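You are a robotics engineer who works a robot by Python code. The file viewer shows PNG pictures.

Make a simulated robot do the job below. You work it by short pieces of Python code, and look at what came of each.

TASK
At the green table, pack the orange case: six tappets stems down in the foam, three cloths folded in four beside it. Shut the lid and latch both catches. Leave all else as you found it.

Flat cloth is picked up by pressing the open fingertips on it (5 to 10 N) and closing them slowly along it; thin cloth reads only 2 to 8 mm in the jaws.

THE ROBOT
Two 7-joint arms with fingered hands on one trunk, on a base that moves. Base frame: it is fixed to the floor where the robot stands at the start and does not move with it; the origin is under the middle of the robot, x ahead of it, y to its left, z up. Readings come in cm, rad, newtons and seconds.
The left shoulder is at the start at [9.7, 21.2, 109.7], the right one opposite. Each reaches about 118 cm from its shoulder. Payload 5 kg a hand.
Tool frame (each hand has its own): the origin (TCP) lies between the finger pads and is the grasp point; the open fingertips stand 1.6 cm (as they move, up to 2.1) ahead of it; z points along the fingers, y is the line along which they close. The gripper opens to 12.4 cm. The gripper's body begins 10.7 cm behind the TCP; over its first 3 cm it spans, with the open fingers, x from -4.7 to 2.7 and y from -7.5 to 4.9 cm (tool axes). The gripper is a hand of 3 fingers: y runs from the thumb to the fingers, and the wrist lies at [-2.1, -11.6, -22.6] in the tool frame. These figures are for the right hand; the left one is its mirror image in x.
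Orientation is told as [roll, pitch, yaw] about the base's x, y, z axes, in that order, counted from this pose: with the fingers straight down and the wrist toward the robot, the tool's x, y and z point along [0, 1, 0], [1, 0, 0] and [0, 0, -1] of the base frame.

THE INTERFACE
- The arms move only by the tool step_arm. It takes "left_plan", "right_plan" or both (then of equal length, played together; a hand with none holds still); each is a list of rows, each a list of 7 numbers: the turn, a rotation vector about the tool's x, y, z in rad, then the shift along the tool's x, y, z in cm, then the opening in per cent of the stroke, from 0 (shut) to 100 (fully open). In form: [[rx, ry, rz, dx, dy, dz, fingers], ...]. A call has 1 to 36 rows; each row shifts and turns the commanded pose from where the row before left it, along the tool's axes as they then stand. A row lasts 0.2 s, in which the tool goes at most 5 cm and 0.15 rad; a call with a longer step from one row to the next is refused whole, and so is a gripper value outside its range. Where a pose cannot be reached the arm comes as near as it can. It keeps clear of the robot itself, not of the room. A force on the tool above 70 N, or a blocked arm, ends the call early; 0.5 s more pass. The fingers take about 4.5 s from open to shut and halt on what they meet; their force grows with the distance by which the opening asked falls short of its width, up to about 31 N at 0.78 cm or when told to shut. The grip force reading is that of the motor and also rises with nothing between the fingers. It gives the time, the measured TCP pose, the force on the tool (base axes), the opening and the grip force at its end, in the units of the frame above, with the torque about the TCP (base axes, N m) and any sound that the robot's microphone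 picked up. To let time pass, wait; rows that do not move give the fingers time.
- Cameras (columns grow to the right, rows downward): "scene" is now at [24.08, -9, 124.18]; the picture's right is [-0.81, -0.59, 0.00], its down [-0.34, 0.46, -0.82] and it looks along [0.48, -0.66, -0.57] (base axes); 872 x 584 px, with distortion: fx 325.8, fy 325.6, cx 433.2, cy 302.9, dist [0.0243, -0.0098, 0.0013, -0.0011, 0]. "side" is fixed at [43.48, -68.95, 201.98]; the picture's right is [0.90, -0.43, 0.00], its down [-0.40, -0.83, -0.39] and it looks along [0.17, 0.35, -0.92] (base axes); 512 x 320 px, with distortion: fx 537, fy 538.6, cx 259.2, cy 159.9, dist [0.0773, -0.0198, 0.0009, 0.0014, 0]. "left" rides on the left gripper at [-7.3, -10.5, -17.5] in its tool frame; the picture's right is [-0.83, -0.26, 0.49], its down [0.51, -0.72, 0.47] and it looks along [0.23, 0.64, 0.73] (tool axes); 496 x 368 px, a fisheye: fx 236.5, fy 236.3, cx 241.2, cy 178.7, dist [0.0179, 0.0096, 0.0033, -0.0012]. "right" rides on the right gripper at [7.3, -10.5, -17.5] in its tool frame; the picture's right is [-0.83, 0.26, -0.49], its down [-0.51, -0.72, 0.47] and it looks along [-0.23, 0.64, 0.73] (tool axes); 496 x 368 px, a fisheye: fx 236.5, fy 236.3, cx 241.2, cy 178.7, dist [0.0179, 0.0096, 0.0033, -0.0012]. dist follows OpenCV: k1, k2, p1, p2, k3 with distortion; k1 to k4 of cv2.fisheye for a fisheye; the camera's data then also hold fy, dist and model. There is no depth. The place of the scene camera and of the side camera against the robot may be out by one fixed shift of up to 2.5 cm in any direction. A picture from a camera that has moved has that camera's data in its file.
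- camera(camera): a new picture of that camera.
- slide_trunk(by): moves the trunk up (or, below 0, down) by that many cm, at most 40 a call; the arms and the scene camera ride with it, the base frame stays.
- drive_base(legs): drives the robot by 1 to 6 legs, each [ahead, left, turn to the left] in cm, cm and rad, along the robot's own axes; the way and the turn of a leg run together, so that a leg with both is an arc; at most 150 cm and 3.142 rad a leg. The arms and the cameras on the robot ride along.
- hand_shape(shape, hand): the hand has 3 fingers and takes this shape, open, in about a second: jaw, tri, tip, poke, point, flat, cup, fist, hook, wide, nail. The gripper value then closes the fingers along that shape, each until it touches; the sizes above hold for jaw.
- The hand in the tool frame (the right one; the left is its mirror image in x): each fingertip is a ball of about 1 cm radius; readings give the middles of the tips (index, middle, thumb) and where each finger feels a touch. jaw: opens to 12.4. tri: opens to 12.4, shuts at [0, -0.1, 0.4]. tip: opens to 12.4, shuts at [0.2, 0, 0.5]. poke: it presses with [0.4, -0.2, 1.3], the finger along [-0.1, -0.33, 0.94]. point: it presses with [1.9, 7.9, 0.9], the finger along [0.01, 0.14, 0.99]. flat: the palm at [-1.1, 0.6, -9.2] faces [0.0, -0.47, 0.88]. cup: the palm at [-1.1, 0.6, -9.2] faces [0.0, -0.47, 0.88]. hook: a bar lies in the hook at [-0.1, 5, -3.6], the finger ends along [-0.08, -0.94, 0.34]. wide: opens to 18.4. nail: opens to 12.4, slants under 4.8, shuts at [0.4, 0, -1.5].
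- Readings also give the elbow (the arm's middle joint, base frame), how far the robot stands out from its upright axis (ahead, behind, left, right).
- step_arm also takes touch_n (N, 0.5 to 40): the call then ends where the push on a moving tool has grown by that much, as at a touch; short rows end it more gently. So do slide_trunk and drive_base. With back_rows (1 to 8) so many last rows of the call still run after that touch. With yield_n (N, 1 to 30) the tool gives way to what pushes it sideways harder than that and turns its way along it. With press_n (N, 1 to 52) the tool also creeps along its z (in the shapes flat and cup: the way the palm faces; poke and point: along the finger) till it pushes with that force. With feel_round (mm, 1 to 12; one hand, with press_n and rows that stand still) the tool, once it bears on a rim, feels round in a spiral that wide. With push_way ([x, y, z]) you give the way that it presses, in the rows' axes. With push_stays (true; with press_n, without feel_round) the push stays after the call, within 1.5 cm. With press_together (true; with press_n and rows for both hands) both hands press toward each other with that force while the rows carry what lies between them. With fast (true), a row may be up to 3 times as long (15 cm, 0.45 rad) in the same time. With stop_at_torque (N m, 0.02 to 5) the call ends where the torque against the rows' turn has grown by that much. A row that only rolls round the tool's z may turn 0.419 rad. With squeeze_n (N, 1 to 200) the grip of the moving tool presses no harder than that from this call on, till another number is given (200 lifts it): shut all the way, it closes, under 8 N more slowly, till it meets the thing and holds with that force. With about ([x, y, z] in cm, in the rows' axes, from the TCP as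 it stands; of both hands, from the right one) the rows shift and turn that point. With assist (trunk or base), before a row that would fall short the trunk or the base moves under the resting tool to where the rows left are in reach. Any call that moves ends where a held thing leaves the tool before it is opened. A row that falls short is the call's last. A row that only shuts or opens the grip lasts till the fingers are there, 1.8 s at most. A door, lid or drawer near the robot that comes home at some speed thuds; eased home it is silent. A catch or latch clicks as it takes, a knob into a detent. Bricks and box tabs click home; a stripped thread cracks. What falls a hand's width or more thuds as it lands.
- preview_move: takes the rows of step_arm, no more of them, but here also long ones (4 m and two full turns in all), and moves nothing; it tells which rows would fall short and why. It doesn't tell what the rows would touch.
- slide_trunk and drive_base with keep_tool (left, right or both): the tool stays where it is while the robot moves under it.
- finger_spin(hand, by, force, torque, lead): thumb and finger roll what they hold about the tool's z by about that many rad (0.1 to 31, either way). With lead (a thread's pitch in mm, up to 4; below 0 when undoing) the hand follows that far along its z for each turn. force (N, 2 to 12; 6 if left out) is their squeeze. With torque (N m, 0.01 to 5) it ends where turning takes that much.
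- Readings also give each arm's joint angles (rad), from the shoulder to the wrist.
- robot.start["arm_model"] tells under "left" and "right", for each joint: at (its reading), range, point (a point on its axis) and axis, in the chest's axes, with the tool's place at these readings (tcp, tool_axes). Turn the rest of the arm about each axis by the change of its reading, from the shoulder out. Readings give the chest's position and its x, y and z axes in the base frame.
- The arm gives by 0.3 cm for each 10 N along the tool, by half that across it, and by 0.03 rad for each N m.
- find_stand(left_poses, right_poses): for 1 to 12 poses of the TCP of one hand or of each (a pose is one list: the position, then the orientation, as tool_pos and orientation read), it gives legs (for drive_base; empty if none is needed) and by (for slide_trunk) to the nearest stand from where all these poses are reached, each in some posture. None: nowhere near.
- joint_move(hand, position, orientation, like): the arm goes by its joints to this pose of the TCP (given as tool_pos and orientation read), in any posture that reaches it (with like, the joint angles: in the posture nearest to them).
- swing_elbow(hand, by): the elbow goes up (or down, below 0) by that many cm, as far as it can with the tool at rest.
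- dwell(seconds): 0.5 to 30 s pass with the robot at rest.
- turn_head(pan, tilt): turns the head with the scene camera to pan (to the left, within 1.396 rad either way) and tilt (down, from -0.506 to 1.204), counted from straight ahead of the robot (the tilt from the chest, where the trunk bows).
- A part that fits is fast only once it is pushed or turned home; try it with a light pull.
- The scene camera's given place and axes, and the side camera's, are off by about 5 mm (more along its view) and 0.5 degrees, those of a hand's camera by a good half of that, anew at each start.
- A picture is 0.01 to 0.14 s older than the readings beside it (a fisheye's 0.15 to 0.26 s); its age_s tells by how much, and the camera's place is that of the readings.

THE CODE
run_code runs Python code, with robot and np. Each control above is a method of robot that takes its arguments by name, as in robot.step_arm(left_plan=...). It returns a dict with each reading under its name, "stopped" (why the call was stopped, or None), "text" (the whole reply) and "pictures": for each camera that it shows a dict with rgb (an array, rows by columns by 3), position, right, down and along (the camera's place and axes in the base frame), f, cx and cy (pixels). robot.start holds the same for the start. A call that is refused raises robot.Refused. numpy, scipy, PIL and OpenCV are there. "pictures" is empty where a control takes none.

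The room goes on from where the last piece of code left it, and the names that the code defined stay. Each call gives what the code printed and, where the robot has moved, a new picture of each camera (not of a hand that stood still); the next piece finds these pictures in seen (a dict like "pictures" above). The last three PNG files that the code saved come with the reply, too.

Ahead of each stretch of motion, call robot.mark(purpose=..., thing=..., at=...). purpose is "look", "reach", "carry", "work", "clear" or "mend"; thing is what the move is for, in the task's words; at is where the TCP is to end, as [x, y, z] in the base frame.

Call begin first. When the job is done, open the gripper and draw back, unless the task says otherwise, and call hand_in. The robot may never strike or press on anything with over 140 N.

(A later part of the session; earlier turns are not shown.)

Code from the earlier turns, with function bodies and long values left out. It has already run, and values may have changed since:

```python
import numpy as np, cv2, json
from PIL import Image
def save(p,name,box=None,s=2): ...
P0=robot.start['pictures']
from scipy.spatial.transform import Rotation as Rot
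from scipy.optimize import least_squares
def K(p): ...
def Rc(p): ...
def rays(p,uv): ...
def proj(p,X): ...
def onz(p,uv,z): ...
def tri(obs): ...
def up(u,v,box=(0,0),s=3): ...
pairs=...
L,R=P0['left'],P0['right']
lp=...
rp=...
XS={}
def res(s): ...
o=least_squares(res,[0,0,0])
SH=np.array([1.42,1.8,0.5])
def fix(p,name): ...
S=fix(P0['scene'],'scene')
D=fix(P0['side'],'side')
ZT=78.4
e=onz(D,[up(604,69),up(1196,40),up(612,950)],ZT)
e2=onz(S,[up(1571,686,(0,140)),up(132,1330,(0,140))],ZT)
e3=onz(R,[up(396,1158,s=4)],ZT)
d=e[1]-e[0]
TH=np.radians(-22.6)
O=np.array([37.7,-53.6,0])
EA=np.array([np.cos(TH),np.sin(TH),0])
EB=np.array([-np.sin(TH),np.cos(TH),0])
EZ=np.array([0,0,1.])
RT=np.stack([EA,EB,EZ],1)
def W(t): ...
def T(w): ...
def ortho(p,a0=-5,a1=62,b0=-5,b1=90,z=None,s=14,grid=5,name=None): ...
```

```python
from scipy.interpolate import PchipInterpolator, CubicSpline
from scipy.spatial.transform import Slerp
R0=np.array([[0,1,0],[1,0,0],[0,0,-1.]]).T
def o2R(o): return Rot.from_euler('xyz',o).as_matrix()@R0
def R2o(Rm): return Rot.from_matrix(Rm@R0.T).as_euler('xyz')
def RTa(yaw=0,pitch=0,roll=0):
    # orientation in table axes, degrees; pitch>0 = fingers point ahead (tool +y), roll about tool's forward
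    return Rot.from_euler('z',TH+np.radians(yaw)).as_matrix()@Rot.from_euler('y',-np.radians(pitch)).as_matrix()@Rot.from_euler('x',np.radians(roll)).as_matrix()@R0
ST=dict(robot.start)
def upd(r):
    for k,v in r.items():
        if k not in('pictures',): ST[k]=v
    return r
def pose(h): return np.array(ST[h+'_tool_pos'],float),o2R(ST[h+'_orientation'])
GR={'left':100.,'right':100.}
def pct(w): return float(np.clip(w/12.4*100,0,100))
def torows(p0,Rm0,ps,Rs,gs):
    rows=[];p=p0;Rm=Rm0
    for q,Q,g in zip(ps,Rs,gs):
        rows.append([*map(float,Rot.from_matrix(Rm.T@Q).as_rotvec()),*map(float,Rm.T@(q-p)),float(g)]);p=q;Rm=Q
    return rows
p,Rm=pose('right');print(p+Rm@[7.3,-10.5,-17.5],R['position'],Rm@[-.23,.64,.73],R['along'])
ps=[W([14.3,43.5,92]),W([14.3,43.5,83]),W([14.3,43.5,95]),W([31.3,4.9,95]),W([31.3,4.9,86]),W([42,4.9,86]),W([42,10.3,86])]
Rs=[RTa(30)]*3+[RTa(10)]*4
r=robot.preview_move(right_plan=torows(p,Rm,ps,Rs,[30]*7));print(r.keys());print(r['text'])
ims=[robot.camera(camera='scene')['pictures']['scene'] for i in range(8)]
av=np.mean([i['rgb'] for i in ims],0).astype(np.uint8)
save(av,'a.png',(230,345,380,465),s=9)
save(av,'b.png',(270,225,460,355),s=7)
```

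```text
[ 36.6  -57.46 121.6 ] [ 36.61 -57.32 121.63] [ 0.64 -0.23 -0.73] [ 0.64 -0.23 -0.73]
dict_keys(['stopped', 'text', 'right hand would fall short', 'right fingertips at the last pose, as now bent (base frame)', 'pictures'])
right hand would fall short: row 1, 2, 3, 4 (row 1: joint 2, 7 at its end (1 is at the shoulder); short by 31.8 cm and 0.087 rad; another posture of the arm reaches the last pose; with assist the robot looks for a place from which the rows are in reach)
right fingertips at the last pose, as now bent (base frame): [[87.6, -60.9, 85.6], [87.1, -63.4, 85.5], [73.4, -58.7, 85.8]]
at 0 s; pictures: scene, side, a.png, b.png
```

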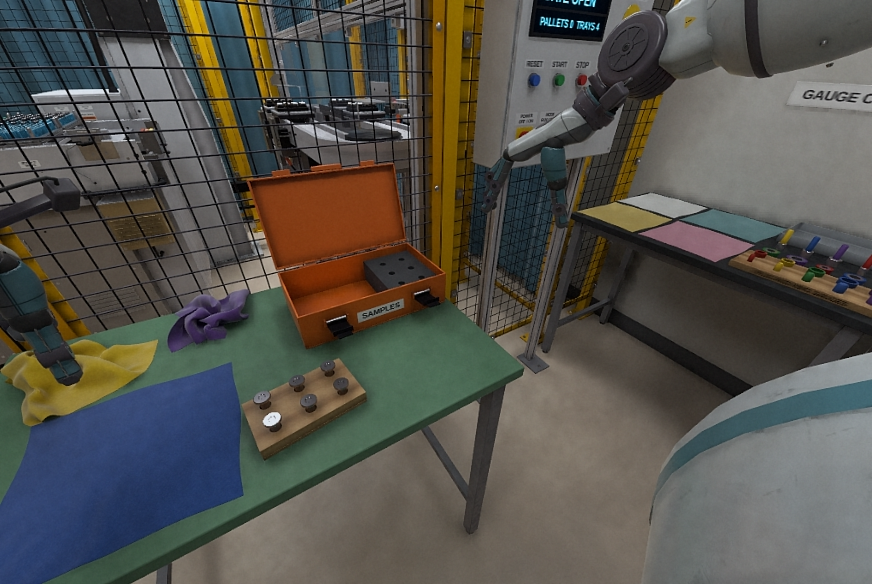

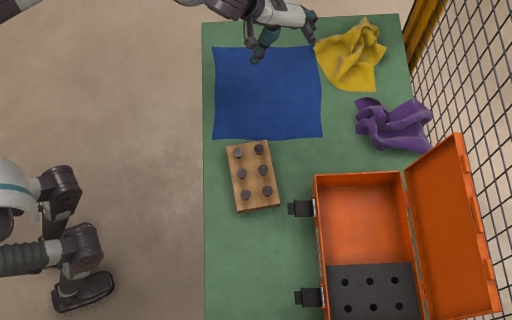

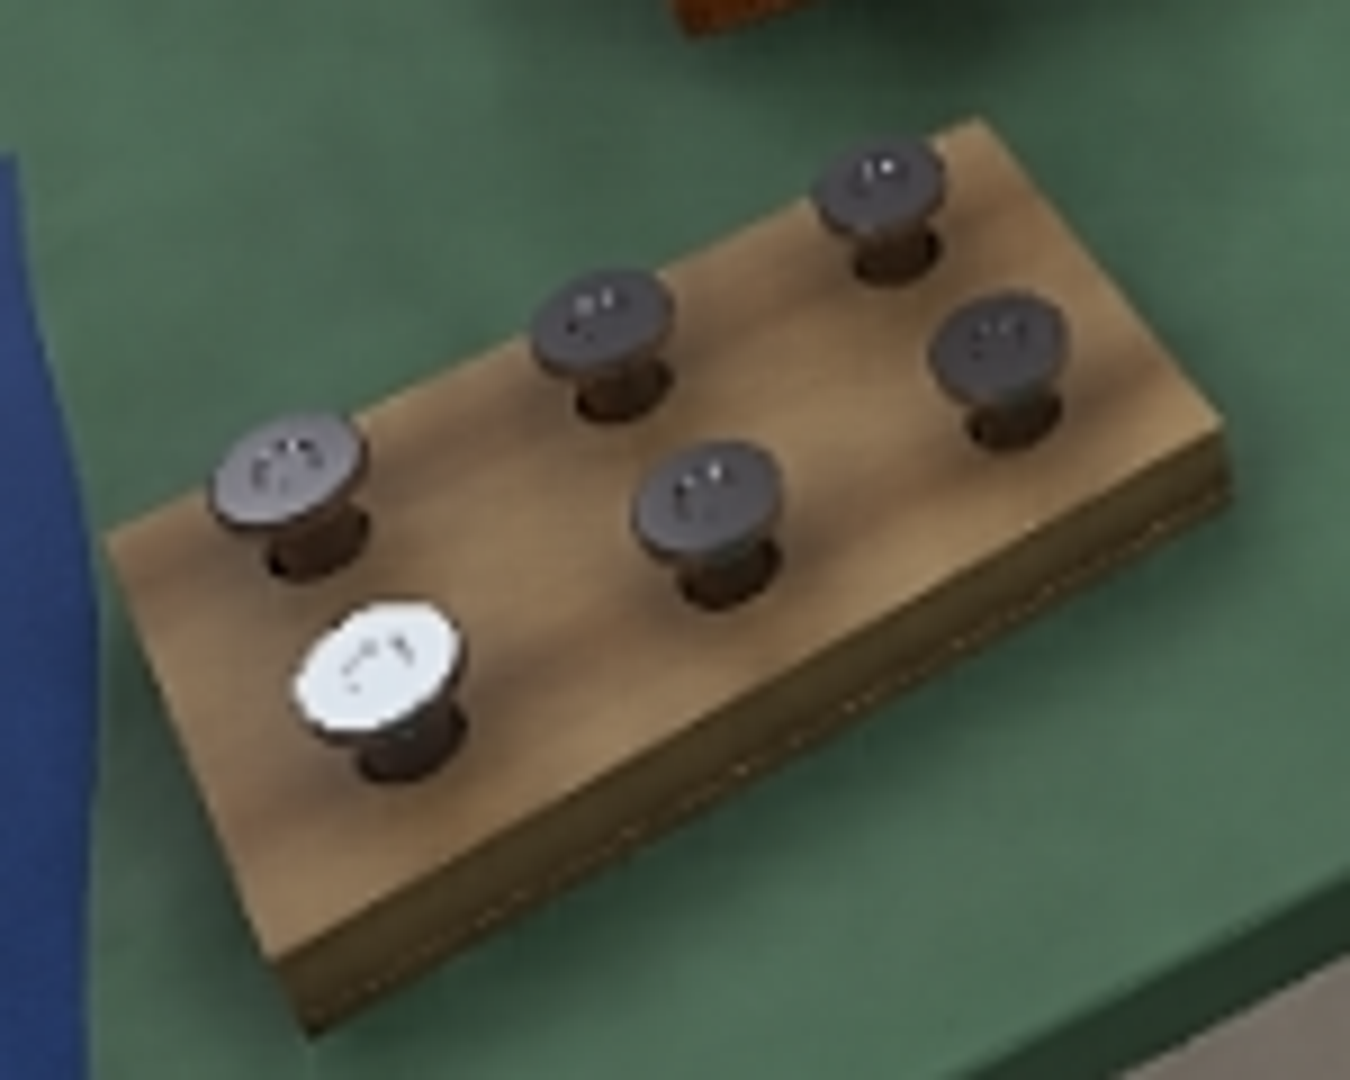

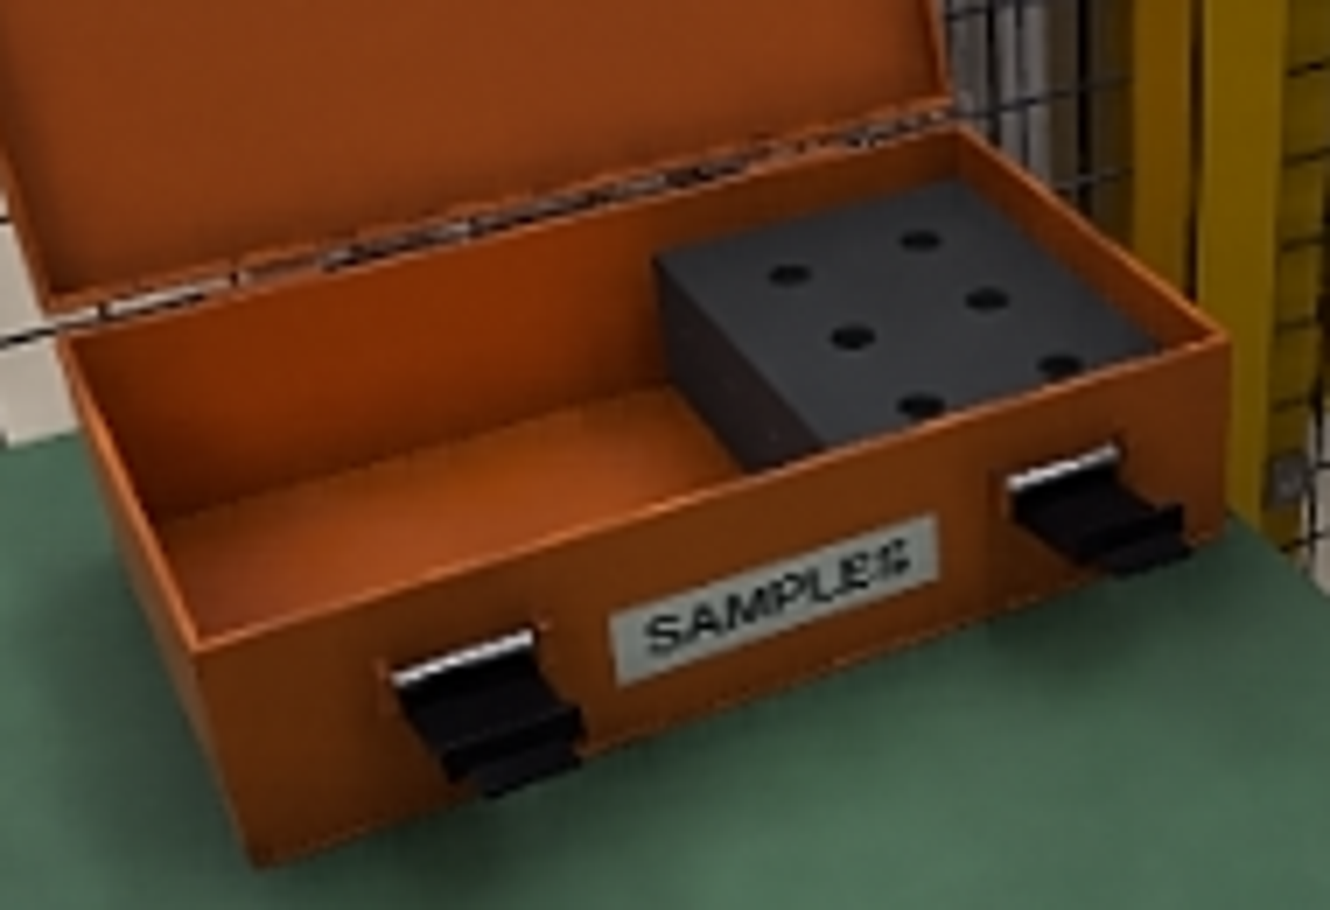

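```python
AM=robot.start['arm_model']
def chest(): return np.array(ST['chest position'],float),np.array(ST['chest axes'],float).T
def rodr(ax,a):
    Kx=np.array([[0,-ax[2],ax[1]],[ax[2],0,-ax[0]],[-ax[1],ax[0],0]])
    return np.eye(3)+np.sin(a)*Kx+(1-np.cos(a))*Kx@Kx
MD={h:dict(at=np.array(m['at']),pt=np.array(m['point']),ax=np.array(m['axis'])/np.linalg.norm(m['axis'],axis=1,keepdims=True),tcp=np.array(m['tcp']),Rt=np.array(m['tool_axes']).T,rg=np.array(m['range'])) for h,m in AM.items()}
def fk(h,q,ch=None,full=False):
    m=MD[h];c,C=ch or chest();Rm=C.copy();t=c.copy();pts=[];axs=[]
    for i in range(7):
        pts.append(Rm@m['pt'][i]+t);axs.append(Rm@m['ax'][i])
        Ri=rodr(m['ax'][i],q[i]-m['at'][i]);t=t+Rm@(m['pt'][i]-Ri@m['pt'][i]);Rm=Rm@Ri
    p=Rm@m['tcp']+t;Q=Rm@m['Rt']
    return (p,Q,np.array(pts),np.array(axs)) if full else (p,Q)
def ik(h,p,Q,q0,ch=None,it=60,center=0.0):
    m=MD[h];q=np.array(q0,float);lo,hi=m['rg'][:,0]+.02,m['rg'][:,1]-.02
    for _ in range(it):
        pp,QQ,pts,axs=fk(h,q,ch,True)
        e=np.r_[(p-pp)/30,Rot.from_matrix(Q@QQ.T).as_rotvec()]
        if np.linalg.norm(e)<1e-3 and not center: break
        J=np.r_[np.cross(axs,pp-pts).T/30,axs.T]
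        Ji=J.T@np.linalg.inv(J@J.T+1e-3*np.eye(6));dq=Ji@e
        if center:
            u=(q-(lo+hi)/2)/((hi-lo)/2);dq-=center*(np.eye(7)-Ji@J)@(u**5)
        dq*=min(1,.4/ (np.abs(dq).max()+1e-9));q=np.clip(q+dq,lo,hi)
    return q,np.linalg.norm(e)
def margin(h,q): return np.minimum(q-MD[h]['rg'][:,0],MD[h]['rg'][:,1]-q).min()
for h in('left','right'):
    p,Q,pts,axs=fk(h,ST[h+'_joint angles'],full=True);print(p,R2o(Q));print(pts)
rng=np.random.default_rng(0)
def sols(h,p,Q,ch=None,n=40):
    out=[]
    for i in range(n):
        q,e=ik(h,p,Q,rng.uniform(MD[h]['rg'][:,0],MD[h]['rg'][:,1]),ch,it=100,center=.3)
        if e<.01 and not any(np.abs(q-o).max()<.25 for o in out): out.append(q)
    out.sort(key=lambda q:-margin(h,q));return out
for tp,y in [([14.3,43.5,83],30),([42,4.9,86],10)]:
    print(tp)
    for q in sols('right',W(tp),RTa(y)): print(q,round(margin('right',q),2),T(fk('right',q,full=True)[2][3]))
```

```text
[81.11 -4.12 96.88] [-0.  0.  0.]
[[  9.69  12.8  109.73]
 [  9.69  21.18 109.73]
 [ 22.74  26.82 107.77]
 [ 54.7   36.9  104.4 ]
 [ 61.83  25.06 109.03]
 [ 69.6   -2.01 119.46]
 [ 72.9   -2.   115.06]]
[ 47.1  -64.64 104.04] [ 0.01 -0.   -0.  ]
[[  9.7  -12.79 109.73]
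 [  9.7  -21.16 109.73]
 [  4.62 -30.51 119.37]
 [ -4.28 -54.29 141.49]
 [  8.54 -60.34 138.08]
 [ 35.49 -66.89 126.56]
 [ 38.8  -66.87 122.17]]
[14.3, 43.5, 83]
[-0.4   2.21  0.81  2.23 -2.2   0.91 -1.73] 0.28 [  1.1   -4.35 123.67]
[-0.43  2.19  0.85  2.23  0.94 -0.93  1.39] 0.28 [  1.18  -4.84 122.57]
[ 2.02  1.07 -1.47  2.23 -2.24  1.26 -2.03] 0.28 [  0.85  -8.21 105.52]
[ 1.82  1.05 -1.25  2.23  0.88 -1.34  1.05] 0.28 [  0.33  -7.94 101.19]
[42, 4.9, 86]
[ 1.7   1.35 -0.99  1.52  1.22 -1.06  0.41] 0.95 [ -8.83 -18.38 105.07]
[ 1.39  1.27 -0.57  1.52  1.12 -1.17  0.36] 0.84 [ -8.63 -17.31 100.31]
[-0.17  1.88  0.53  1.52  1.51 -0.71  0.5 ] 0.68 [ -8.22 -16.97 119.15]
[-0.07  1.95  0.36  1.52 -1.56  0.63 -2.64] 0.37 [ -7.85 -15.75 122.11]
[ 2.33 -0.05  1.76  1.52  2.07  1.22  1.75] 0.35 [  5.97  36.66 115.68]
[ 2.07 -0.06  1.44  1.52 -0.83 -1.45 -1.22] 0.34 [  5.87  37.03 104.11]
[ 1.95  1.37 -1.3   1.52 -1.87  1.   -2.71] 0.29 [ -8.85 -18.62 107.57]
[-0.07  2.55 -0.35  1.52  0.51  0.2   2.17] 0.02 [ -2.35   3.94 137.59]
at 0 s; pictures: none, as the robot has not moved
```

```python
qa=np.array(ST['right_joint angles'])
tp=W([13,35,93]);Q=RTa(30)
qb,e=ik('right',tp,Q,[1.82,1.05,-1.25,2.23,0.88,-1.34,1.05]);print(qb,e)
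for s in np.linspace(0,1,11):
    p,QQ,pts,_=fk('right',qa+(qb-qa)*s,full=True);print(round(s,1),T(p),RT.T@QQ[:,2],'elbow',T(pts[3]),'wrist',T(pts[6]))
save(av,'a.png',(420,0,700,260),s=4)
```

```text
[ 1.94  1.26 -1.13  2.32  1.14 -1.37  0.92] 3.2938054069849664e-06
0.0 [ 12.92  -6.58 104.04] [-0.    0.01 -1.  ] elbow [-38.49 -16.77 141.49] wrist [  6.12 -11.83 122.17]
0.1 [ 17.22  -1.29 103.76] [ 0.19  0.2  -0.96] elbow [-37.38 -20.52 136.65] wrist [  7.47 -10.11 118.93]
0.2 [ 21.15   2.99 104.49] [ 0.35  0.34 -0.87] elbow [-35.59 -23.41 131.64] wrist [  8.94  -7.76 116.23]
0.3 [ 24.55   6.35 105.16] [ 0.47  0.41 -0.78] elbow [-33.13 -25.4  126.67] wrist [ 10.4   -4.83 113.99]
0.4 [ 27.21   9.31 105.03] [ 0.55  0.43 -0.72] elbow [-30.07 -26.48 121.91] wrist [ 11.72  -1.28 112.14]
0.5 [ 28.89  12.55 103.76] [ 0.57  0.42 -0.71] elbow [-26.46 -26.64 117.57] wrist [ 12.71   2.91 110.7 ]
0.6 [ 29.22  16.58 101.51] [ 0.53  0.39 -0.75] elbow [-22.43 -25.9  113.79] wrist [ 13.2    7.7  109.71]
0.7 [27.84 21.45 98.76] [ 0.44  0.35 -0.83] elbow [-18.1  -24.32 110.73] wrist [ 12.97  12.98 109.25]
0.8 [24.53 26.72 96.12] [ 0.3   0.28 -0.91] elbow [-13.63 -21.94 108.49] wrist [ 11.87  18.5  109.35]
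0.9 [19.4  31.54 94.08] [ 0.14  0.17 -0.98] elbow [ -9.17 -18.84 107.14] wrist [  9.84  23.96 110.02]
1.0 [13. 35. 93.] [ 0. -0. -1.] elbow [ -4.91 -15.12 106.71] wrist [  6.9   29.02 111.16]
at 0 s; pictures: a.png
```

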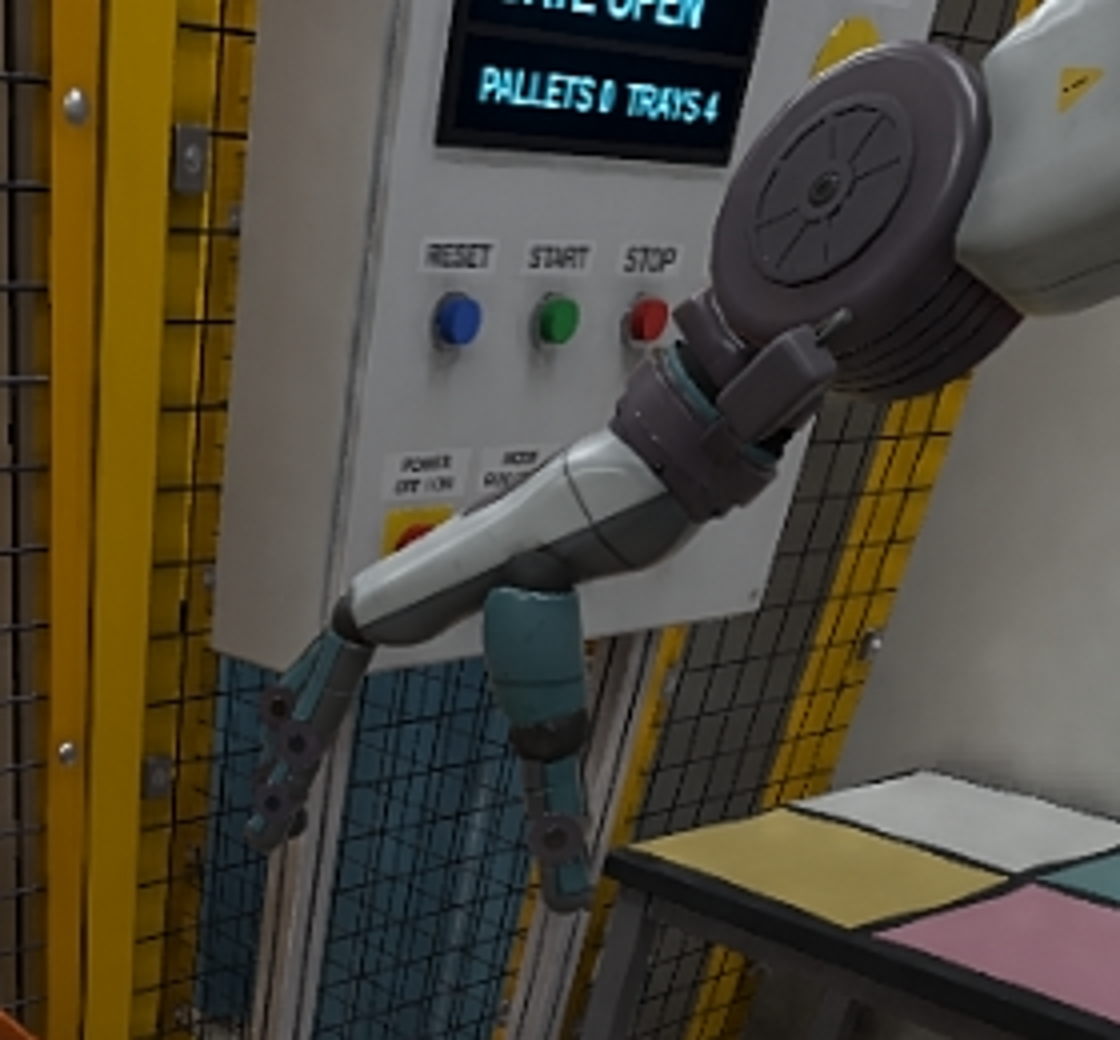

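```python
def show(r,hs=('left','right')):
    upd(r);print('t',r.get('t'),'stopped:',r.get('stopped'))
    for h in hs:
        if h+'_tool_pos' in r:
            Q=RT.T@o2R(r[h+'_orientation'])
            print(h,'T',T(r[h+'_tool_pos']),'z',Q[:,2],'y',Q[:,1],'F',RT.T@np.array(r[h+'_ft_force']),'open',r[h+'_opening'],'grip',r[h+'_grasp_force'],'q',np.array(r[h+'_joint angles']),'elb',T(r[h+'_elbow']))
    std={'stopped','text','t','pictures','trunk travel left (down, up)','robot x, y, heading','stands out','chest position','chest axes','head pan, tilt'}
    for k,v in r.items():
        if k not in std and not any(k==h+'_'+s for h in('left','right') for s in('tool_pos','orientation','ft_force','torque','opening','grasp_force','shape','fingertips','joint angles','elbow')): print('  ',k,':',v)
    return r
def cam(n,k=1):
    ps=[robot.camera(camera=n)['pictures'][n] for i in range(k)]
    p=fix(ps[-1],n);p['rgb']=np.mean([q['rgb'] for q in ps],0).astype(np.uint8);return p
tp=W([15.4,31.5,91]);Q=RTa(30)
qb,e=ik('right',tp,Q,qb)
robot.mark(purpose='reach',thing='first tappet',at=list(map(float,tp)))
r=show(robot.joint_move(hand='right',position=list(map(float,tp)),orientation=list(map(float,R2o(Q))),like=list(map(float,qb))));print(r['text'])
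R1=cam('right',4);save(R1,'a.png',s=3)
```

```text
t 4.3 stopped: None
left T [21.06 62.42 96.83] z [-0. -0. -1.] y [ 0.92  0.39 -0.  ] F [-0.35  0.07 -0.1 ] open 12.38 grip 0.0 q [ 2.04  0.4  -1.18  1.74  0.86 -1.7   1.14] elb [-19.18  90.05 104.5 ]
right T [15.44 31.55 91.  ] z [ 0.  0. -1.] y [0.86 0.5  0.  ] F [ 0.16  0.39 -0.1 ] open 12.38 grip 0.0 q [ 1.89  1.33 -1.15  2.28  1.13 -1.26  0.84] elb [ -7.71 -17.64 107.02]
t: 4.3
left_tool_pos: [81.13, -4.07, 96.83]
left_orientation: [0.0, 0.003, 0.005]
left_ft_force: [-0.3, 0.2, -0.1]
left_torque: [-0.04, -0.06, -0.01]
left_opening: 12.38
left_grasp_force: 0.0
left_shape: jaw
left_fingertips: [[-0.95, 7.08, 0.46], [1.6, 7.26, 0.56], [-0.01, -7.19, 0.25]]
left_joint angles: [2.04, 0.403, -1.175, 1.737, 0.864, -1.695, 1.143]
left_elbow: [54.6, 36.91, 104.5]
right_tool_pos: [64.08, -30.41, 91.0]
right_orientation: [-0.001, -0.002, 0.133]
right_ft_force: [0.3, 0.3, -0.1]
right_torque: [-0.03, 0.04, 0.0]
right_opening: 12.38
right_grasp_force: 0.0
right_shape: jaw
right_fingertips: [[0.88, 7.07, 0.51], [-1.59, 7.24, 0.47], [0.01, -7.17, 0.22]]
right_joint angles: [1.89, 1.335, -1.147, 2.278, 1.133, -1.265, 0.836]
right_elbow: [23.8, -66.92, 107.02]
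trunk travel left (down, up): [-28.6, 27.7]
robot x, y, heading: [0.17, -0.05, 0.001]
stands out: [90.0, 30.0, 45.0, 75.0]
chest position: [8.03, 0.01, 111.04]
chest axes: [[0.8137, 0.0002, -0.5813], [-0.0002, 1.0, 0.0], [0.5813, 0.0001, 0.8137]]
head pan, tilt: [-0.941, 0.606]
at 4 s; pictures: scene, right, side, a.png
```

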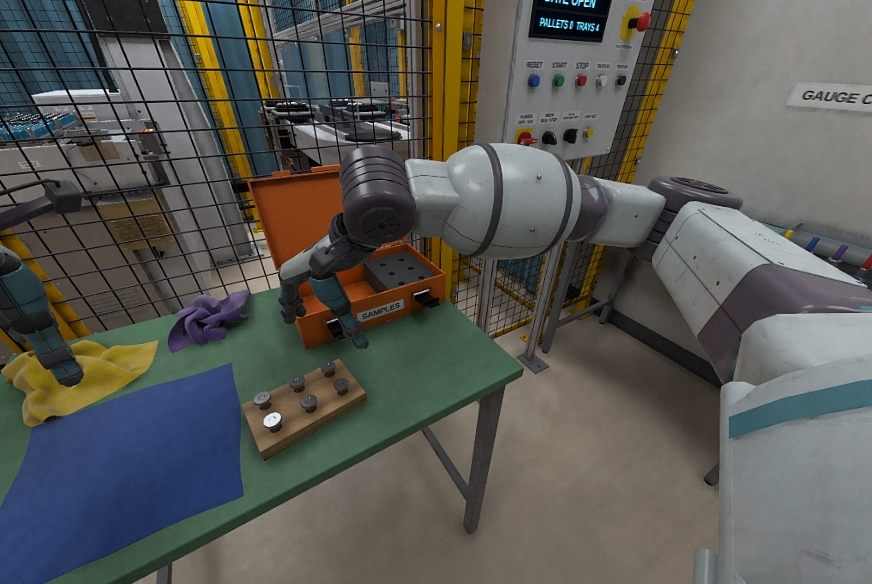

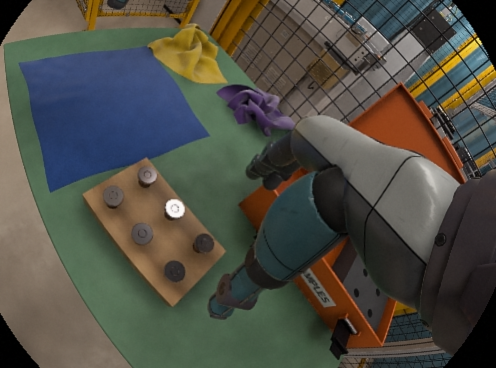

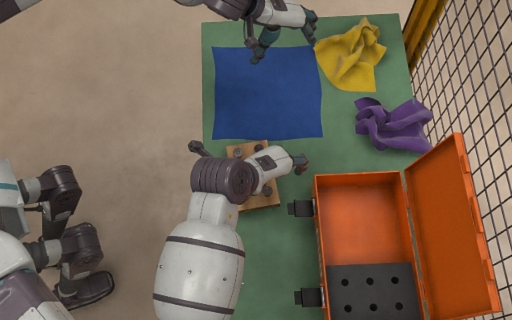

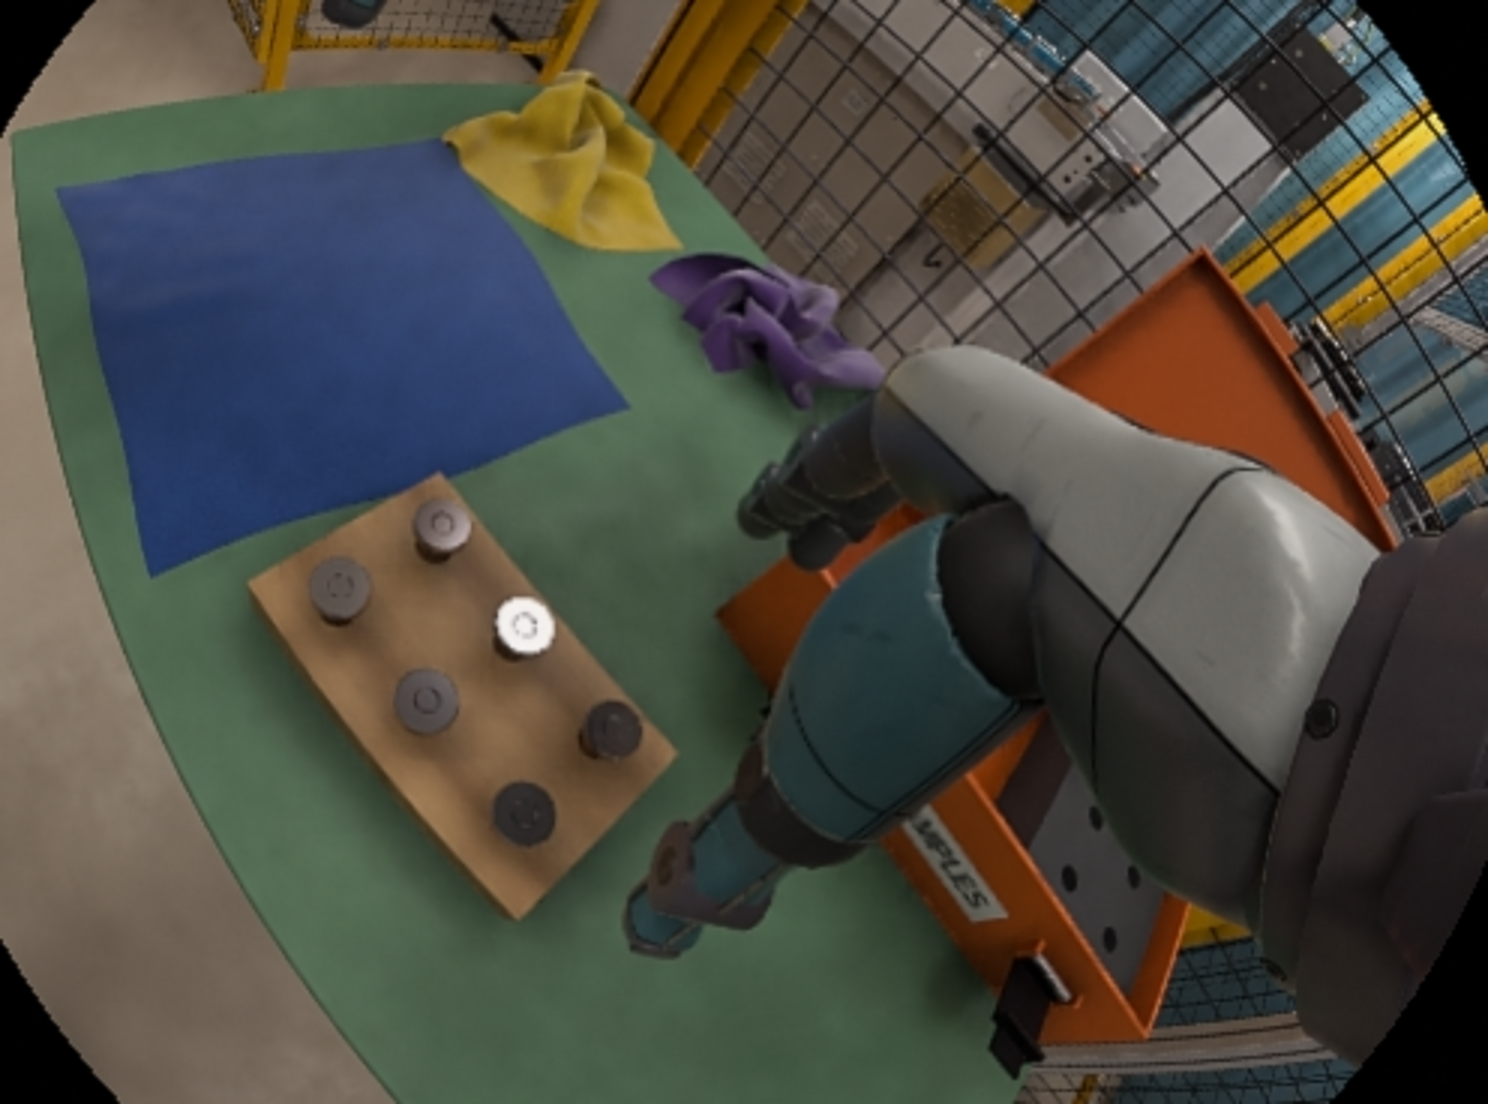

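```python
r1={'t1':(340,588),'t2':(442,524),'t3':(427,701),'t4':(525,626),'t5':(524,813),'t6':(612,731),'blk1':(246,584),'blk2':(440,472),'blk3':(518,920),'blk4':(679,754),'blueNR':(152,577),'blueFR':(629,406),'yel':(682,247)}
for k in r1:
    o=[(R1,up(*r1[k]))]
    s=k+' '
    if k in rp: s+=' R0+R1 '+str(T(tri(o+[(R,up(*rp[k],s=4))])[0]))
    if k in lp: s+=' L+R1 '+str(T(tri(o+[(L,up(*lp[k]))])[0]))
    s+=' SD '+str(T(XS[k]+SH))+' R1 at SDz '+str(T(onz(R1,[up(*r1[k])],XS[k][2]+SH[2])[0]))
    print(s)
def draw(p,pts,name,box=None,s=4,rad=None,col=(0,255,0)):
    im=p['rgb'];box=box or (0,0,im.shape[1],im.shape[0])
    im=np.array(Image.fromarray(im[box[1]:box[3],box[0]:box[2]]).resize((int((box[2]-box[0])*s),int((box[3]-box[1])*s)),Image.BICUBIC))
    pts=np.array(pts,float).reshape(-1,3)
    for X,uv in zip(pts,proj(p,pts)):
        c=(int((uv[0]-box[0]+.5)*s),int((uv[1]-box[1]+.5)*s))
        cv2.circle(im,c,2,col,-1)
        if rad: cv2.circle(im,c,int(rad/np.linalg.norm(X-p['position'])*p['f']*s),col,1)
    Image.fromarray(im).save(name);return im
def tips(h):
    p,Q=pose(h);return p+np.array(ST[h+'_fingertips'])@Q.T
draw(R1,tips('right'),'a.png',(170,130,330,340),s=6,rad=1)
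S1=cam('scene',4);draw(S1,tips('right'),'b.png',(250,220,400,400),s=7,rad=1)
```

```text
t1  R0+R1 [ 8.97 42.47 83.15] L+R1 [ 9.06 42.69 82.33] SD [ 9.11 42.79 82.83] R1 at SDz [ 8.83 42.57 82.83]
t2  R0+R1 [14.05 43.23 83.13] L+R1 [14.22 43.4  82.42] SD [14.33 43.51 82.71] R1 at SDz [13.98 43.34 82.71]
t3  R0+R1 [ 9.66 37.12 83.27] SD [ 9.97 37.37 82.64] R1 at SDz [ 9.59 37.21 82.64]
t4  R0+R1 [14.71 37.82 83.25] L+R1 [14.97 37.91 82.33] SD [15.03 38.06 82.76] R1 at SDz [14.67 37.88 82.76]
t5  R0+R1 [10.34 31.86 83.18] SD [10.63 32.01 82.59] R1 at SDz [10.32 31.83 82.59]
t6  R0+R1 [15.36 32.49 83.15] SD [15.86 32.66 82.59] R1 at SDz [15.3  32.46 82.59]
blk1  R0+R1 [ 6.02 44.89 81.51] L+R1 [ 6.08 45.31 80.32] SD [ 6.27 45.36 80.71] R1 at SDz [ 5.86 45.25 80.71]
blk2  L+R1 [16.34 46.71 80.44] SD [16.57 46.74 80.73] R1 at SDz [16.12 46.61 80.73]
blk3  R0+R1 [ 8.3  28.54 80.59] SD [ 8.52 28.66 80.59] R1 at SDz [ 8.12 28.54 80.59]
blk4  R0+R1 [18.39 29.9  80.75] SD [18.68 30.03 80.67] R1 at SDz [18.26 29.88 80.67]
blueNR  R0+R1 [ 2.54 47.79 79.57] SD [ 2.66 48.56 78.27] R1 at SDz [ 2.37 48.49 78.27]
blueFR  R0+R1 [30.38 47.67 78.65] L+R1 [30.62 47.68 78.25] SD [30.92 47.76 78.59] R1 at SDz [30.13 47.57 78.59]
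yel  L+R1 [45.54 59.97 78.4 ] SD [45.99 60.18 78.7 ] R1 at SDz [44.81 59.72 78.7 ]
at 4 s; pictures: a.png, b.png
```

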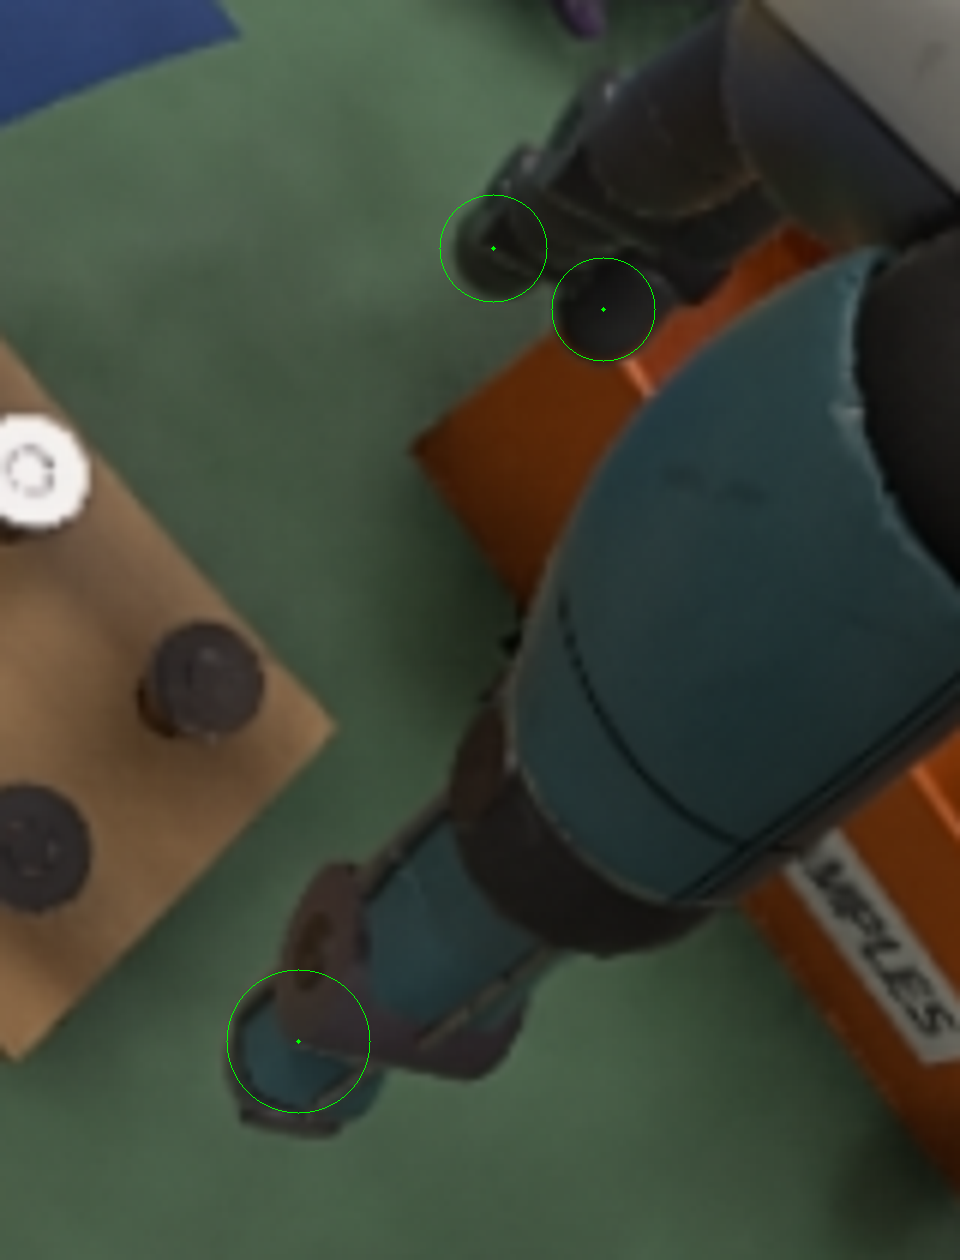

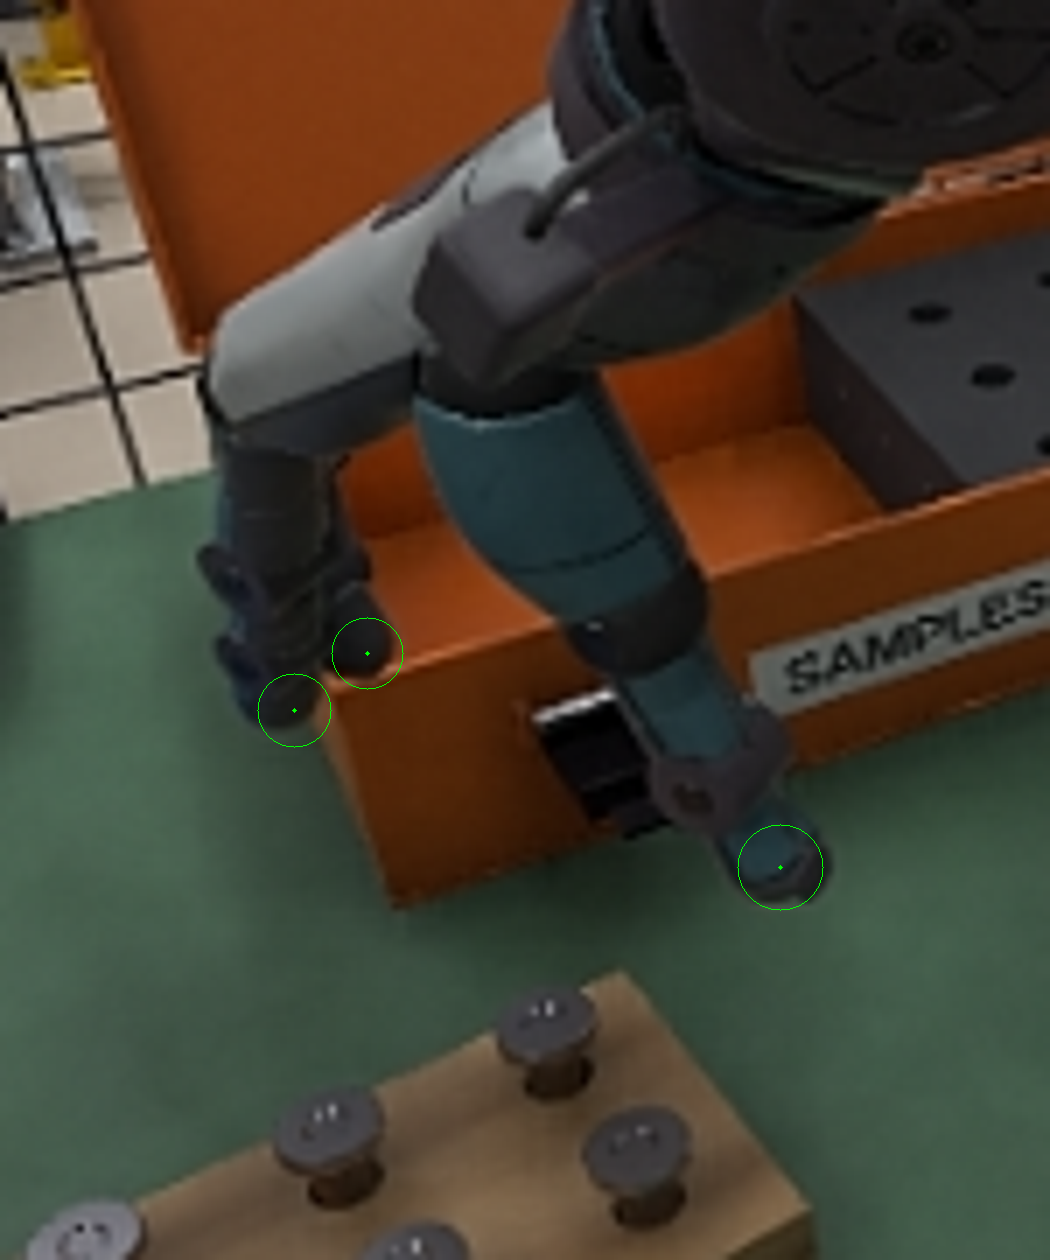

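```python
def dense(h,wps,start=None):
    # wps: list of (table pos, R or None)
    p0,Q0=start or pose(h)
    P=[T(p0)]+[np.array(w[0],float) for w in wps];Qs=[Q0]
    for w in wps: Qs.append(Qs[-1] if len(w)<2 or w[1] is None else w[1])
    P=np.array(P)
    d=[max(np.linalg.norm(P[i+1]-P[i]),Rot.from_matrix(Qs[i].T@Qs[i+1]).magnitude()*20,1e-3) for i in range(len(P)-1)]
    s=np.r_[0,np.cumsum(d)]
    return P,Qs,s
def sampler(P,Qs,s):
    f=PchipInterpolator(s,P);rv=np.array([Rot.from_matrix(q@Qs[0].T).as_rotvec() for q in Qs]);g=PchipInterpolator(s,rv)
    return lambda u:(W(f(u)),Rot.from_rotvec(g(u)).as_matrix()@Qs[0])
def timing(fs,Ls,v,acc,n=None,w=.13,v_end=0.):
    # common progress 0..1 for all hands; returns progress per row
    u=np.linspace(0,1,400);c=np.zeros(399)
    for f,Lh in zip(fs,Ls):
        p,Q=f(u*Lh);dp=np.linalg.norm(np.diff(p,axis=0),axis=1)
        dr=(Rot.from_matrix(Q[:-1]).inv()*Rot.from_matrix(Q[1:])).magnitude()
        c=np.maximum(c,np.maximum(dp,dr*v/w))
    c=np.maximum(c,1e-6);cs=np.r_[0,np.cumsum(c)];Lt=cs[-1]
    vv=np.minimum(v,np.minimum(np.sqrt(2*acc*cs+.05**2),np.sqrt(2*acc*(Lt-cs)+max(v_end,.05)**2)))
    tt=np.r_[0,np.cumsum(c/((vv[1:]+vv[:-1])/2))]
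    N=max(int(np.ceil(tt[-1])),n or 1)
    return np.interp(np.arange(1,N+1)/N*tt[-1],tt,u)
def plan(paths,v=3.5,acc=1.0,n=None,grip=None,w=.13,hold=0,starts=None,v_end=0.):
    hs=list(paths);ds={h:dense(h,paths[h],(starts or {}).get(h)) for h in hs}
    if len(hs)==2 and len(ds[hs[0]][2])==len(ds[hs[1]][2]):
        s=np.r_[0,np.cumsum(np.maximum(np.diff(ds[hs[0]][2]),np.diff(ds[hs[1]][2])))]
        ds={h:(ds[h][0],ds[h][1],s) for h in hs}
    fs=[sampler(*ds[h]) for h in hs];Ls=[ds[h][2][-1] for h in hs]
    u=timing(fs,Ls,v,acc,n,w,v_end);u=np.r_[u,np.ones(hold)];out={}
    for h,f,Lh in zip(hs,fs,Ls):
        ps,Qs=f(u*Lh);g=(grip or {}).get(h,GR[h])
        gs=[g(x) for x in u] if callable(g) else [g]*len(u)
        p0,Q0=(starts or {}).get(h) or pose(h)
        out[h+'_plan']=torows(p0,Q0,ps,Qs,gs)
    return out
def run(pl,check=True,quiet=False,**kw):
    n=len(next(iter(pl.values())))
    if check:
        for i in range(0,1):
            pv=robot.preview_move(**{k:v[:36] for k,v in pl.items()})
            bad=[(k,v) for k,v in pv.items() if 'fall short' in k and v and not str(v).startswith('no')]
            if bad: print('PREVIEW',bad);raise Exception('short')
    for i in range(0,n,36):
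        r=robot.step_arm(**{k:v[i:i+36] for k,v in pl.items()},**kw);upd(r)
        for k,v in pl.items(): GR[k[:-5]]=v[min(i+35,n-1)][6]
        if r['stopped']: break
    if not quiet: print('rows',n);show(r,[k[:-5] for k in pl])
    return r
def go(paths,v=3.5,acc=1.0,n=None,grip=None,w=.13,hold=0,check=True,quiet=False,v_end=0.,**kw):
    return run(plan(paths,v,acc,n,grip,w,hold,v_end=v_end),check,quiet,**kw)
def mark(pu,th,at): robot.mark(purpose=pu,thing=th,at=[float(x) for x in W(at)])
def tcp_for(c,Q,off): return np.array(c,float)-RT.T@Q@np.array(off,float)
Q=RTa(30)
tg=tcp_for([15.4,32.5,85.6],Q,[-.35,.1,0]);print(tg)
pl=plan({'right':[(tg,Q)]},n=16,grip={'right':pct(3.6)})
pv=robot.preview_move(**pl);print(pv['text'])
```

```text
[15.14 32.75 85.6 ]
every row is in reach
right fingertips at the last pose, as now bent (base frame): [[71.1, -27.4, 85.2], [71.5, -29.9, 85.1], [57.0, -30.1, 85.4]]
at 4 s; pictures: scene, side
```

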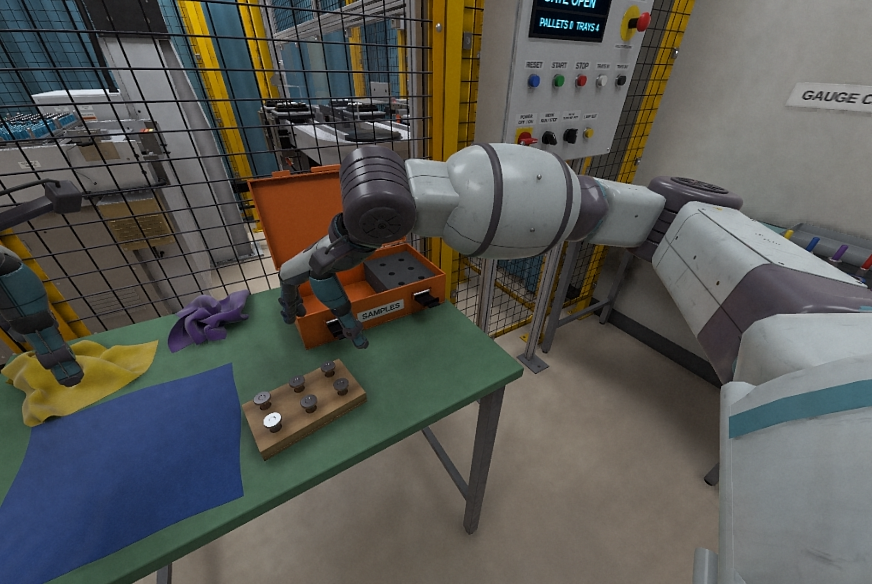

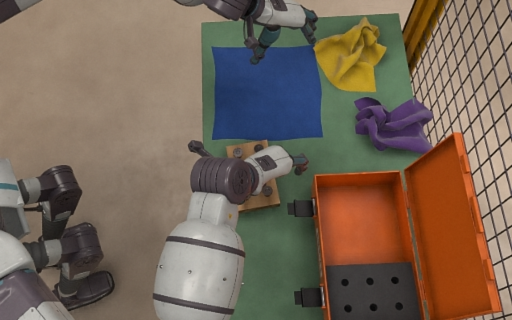

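```python
mark('reach','first tappet',tg)
r=run(pl);print(ST['right_fingertips'])
R2=cam('right',4);S2=cam('scene',4)
draw(R2,np.r_[tips('right'),[W([15.4,32.5,82.8])]],'a.png',(170,160,310,300),s=8,rad=1)
draw(S2,np.r_[tips('right'),[W([15.4,32.5,82.8])]],'b.png',(280,310,380,410),s=10,rad=1)
```

```text
rows 16
t 9.6 stopped: None
right T [15.09 32.67 85.56] z [ 0.  0. -1.] y [0.87 0.49 0.  ] F [0.05 0.13 0.  ] open 3.74 grip 0.2 q [ 1.8   1.31 -1.18  2.29  1.01 -1.21  0.9 ] elb [ -7.29 -17.13 105.31]
   right joints allow a turn about the tool's z of : [1.92, -3.84]
[[0.72, 2.74, 0.53], [-1.48, 2.82, 0.53], [-0.04, -2.92, 0.29]]
at 10 s; pictures: scene, right, side, a.png, b.png
```

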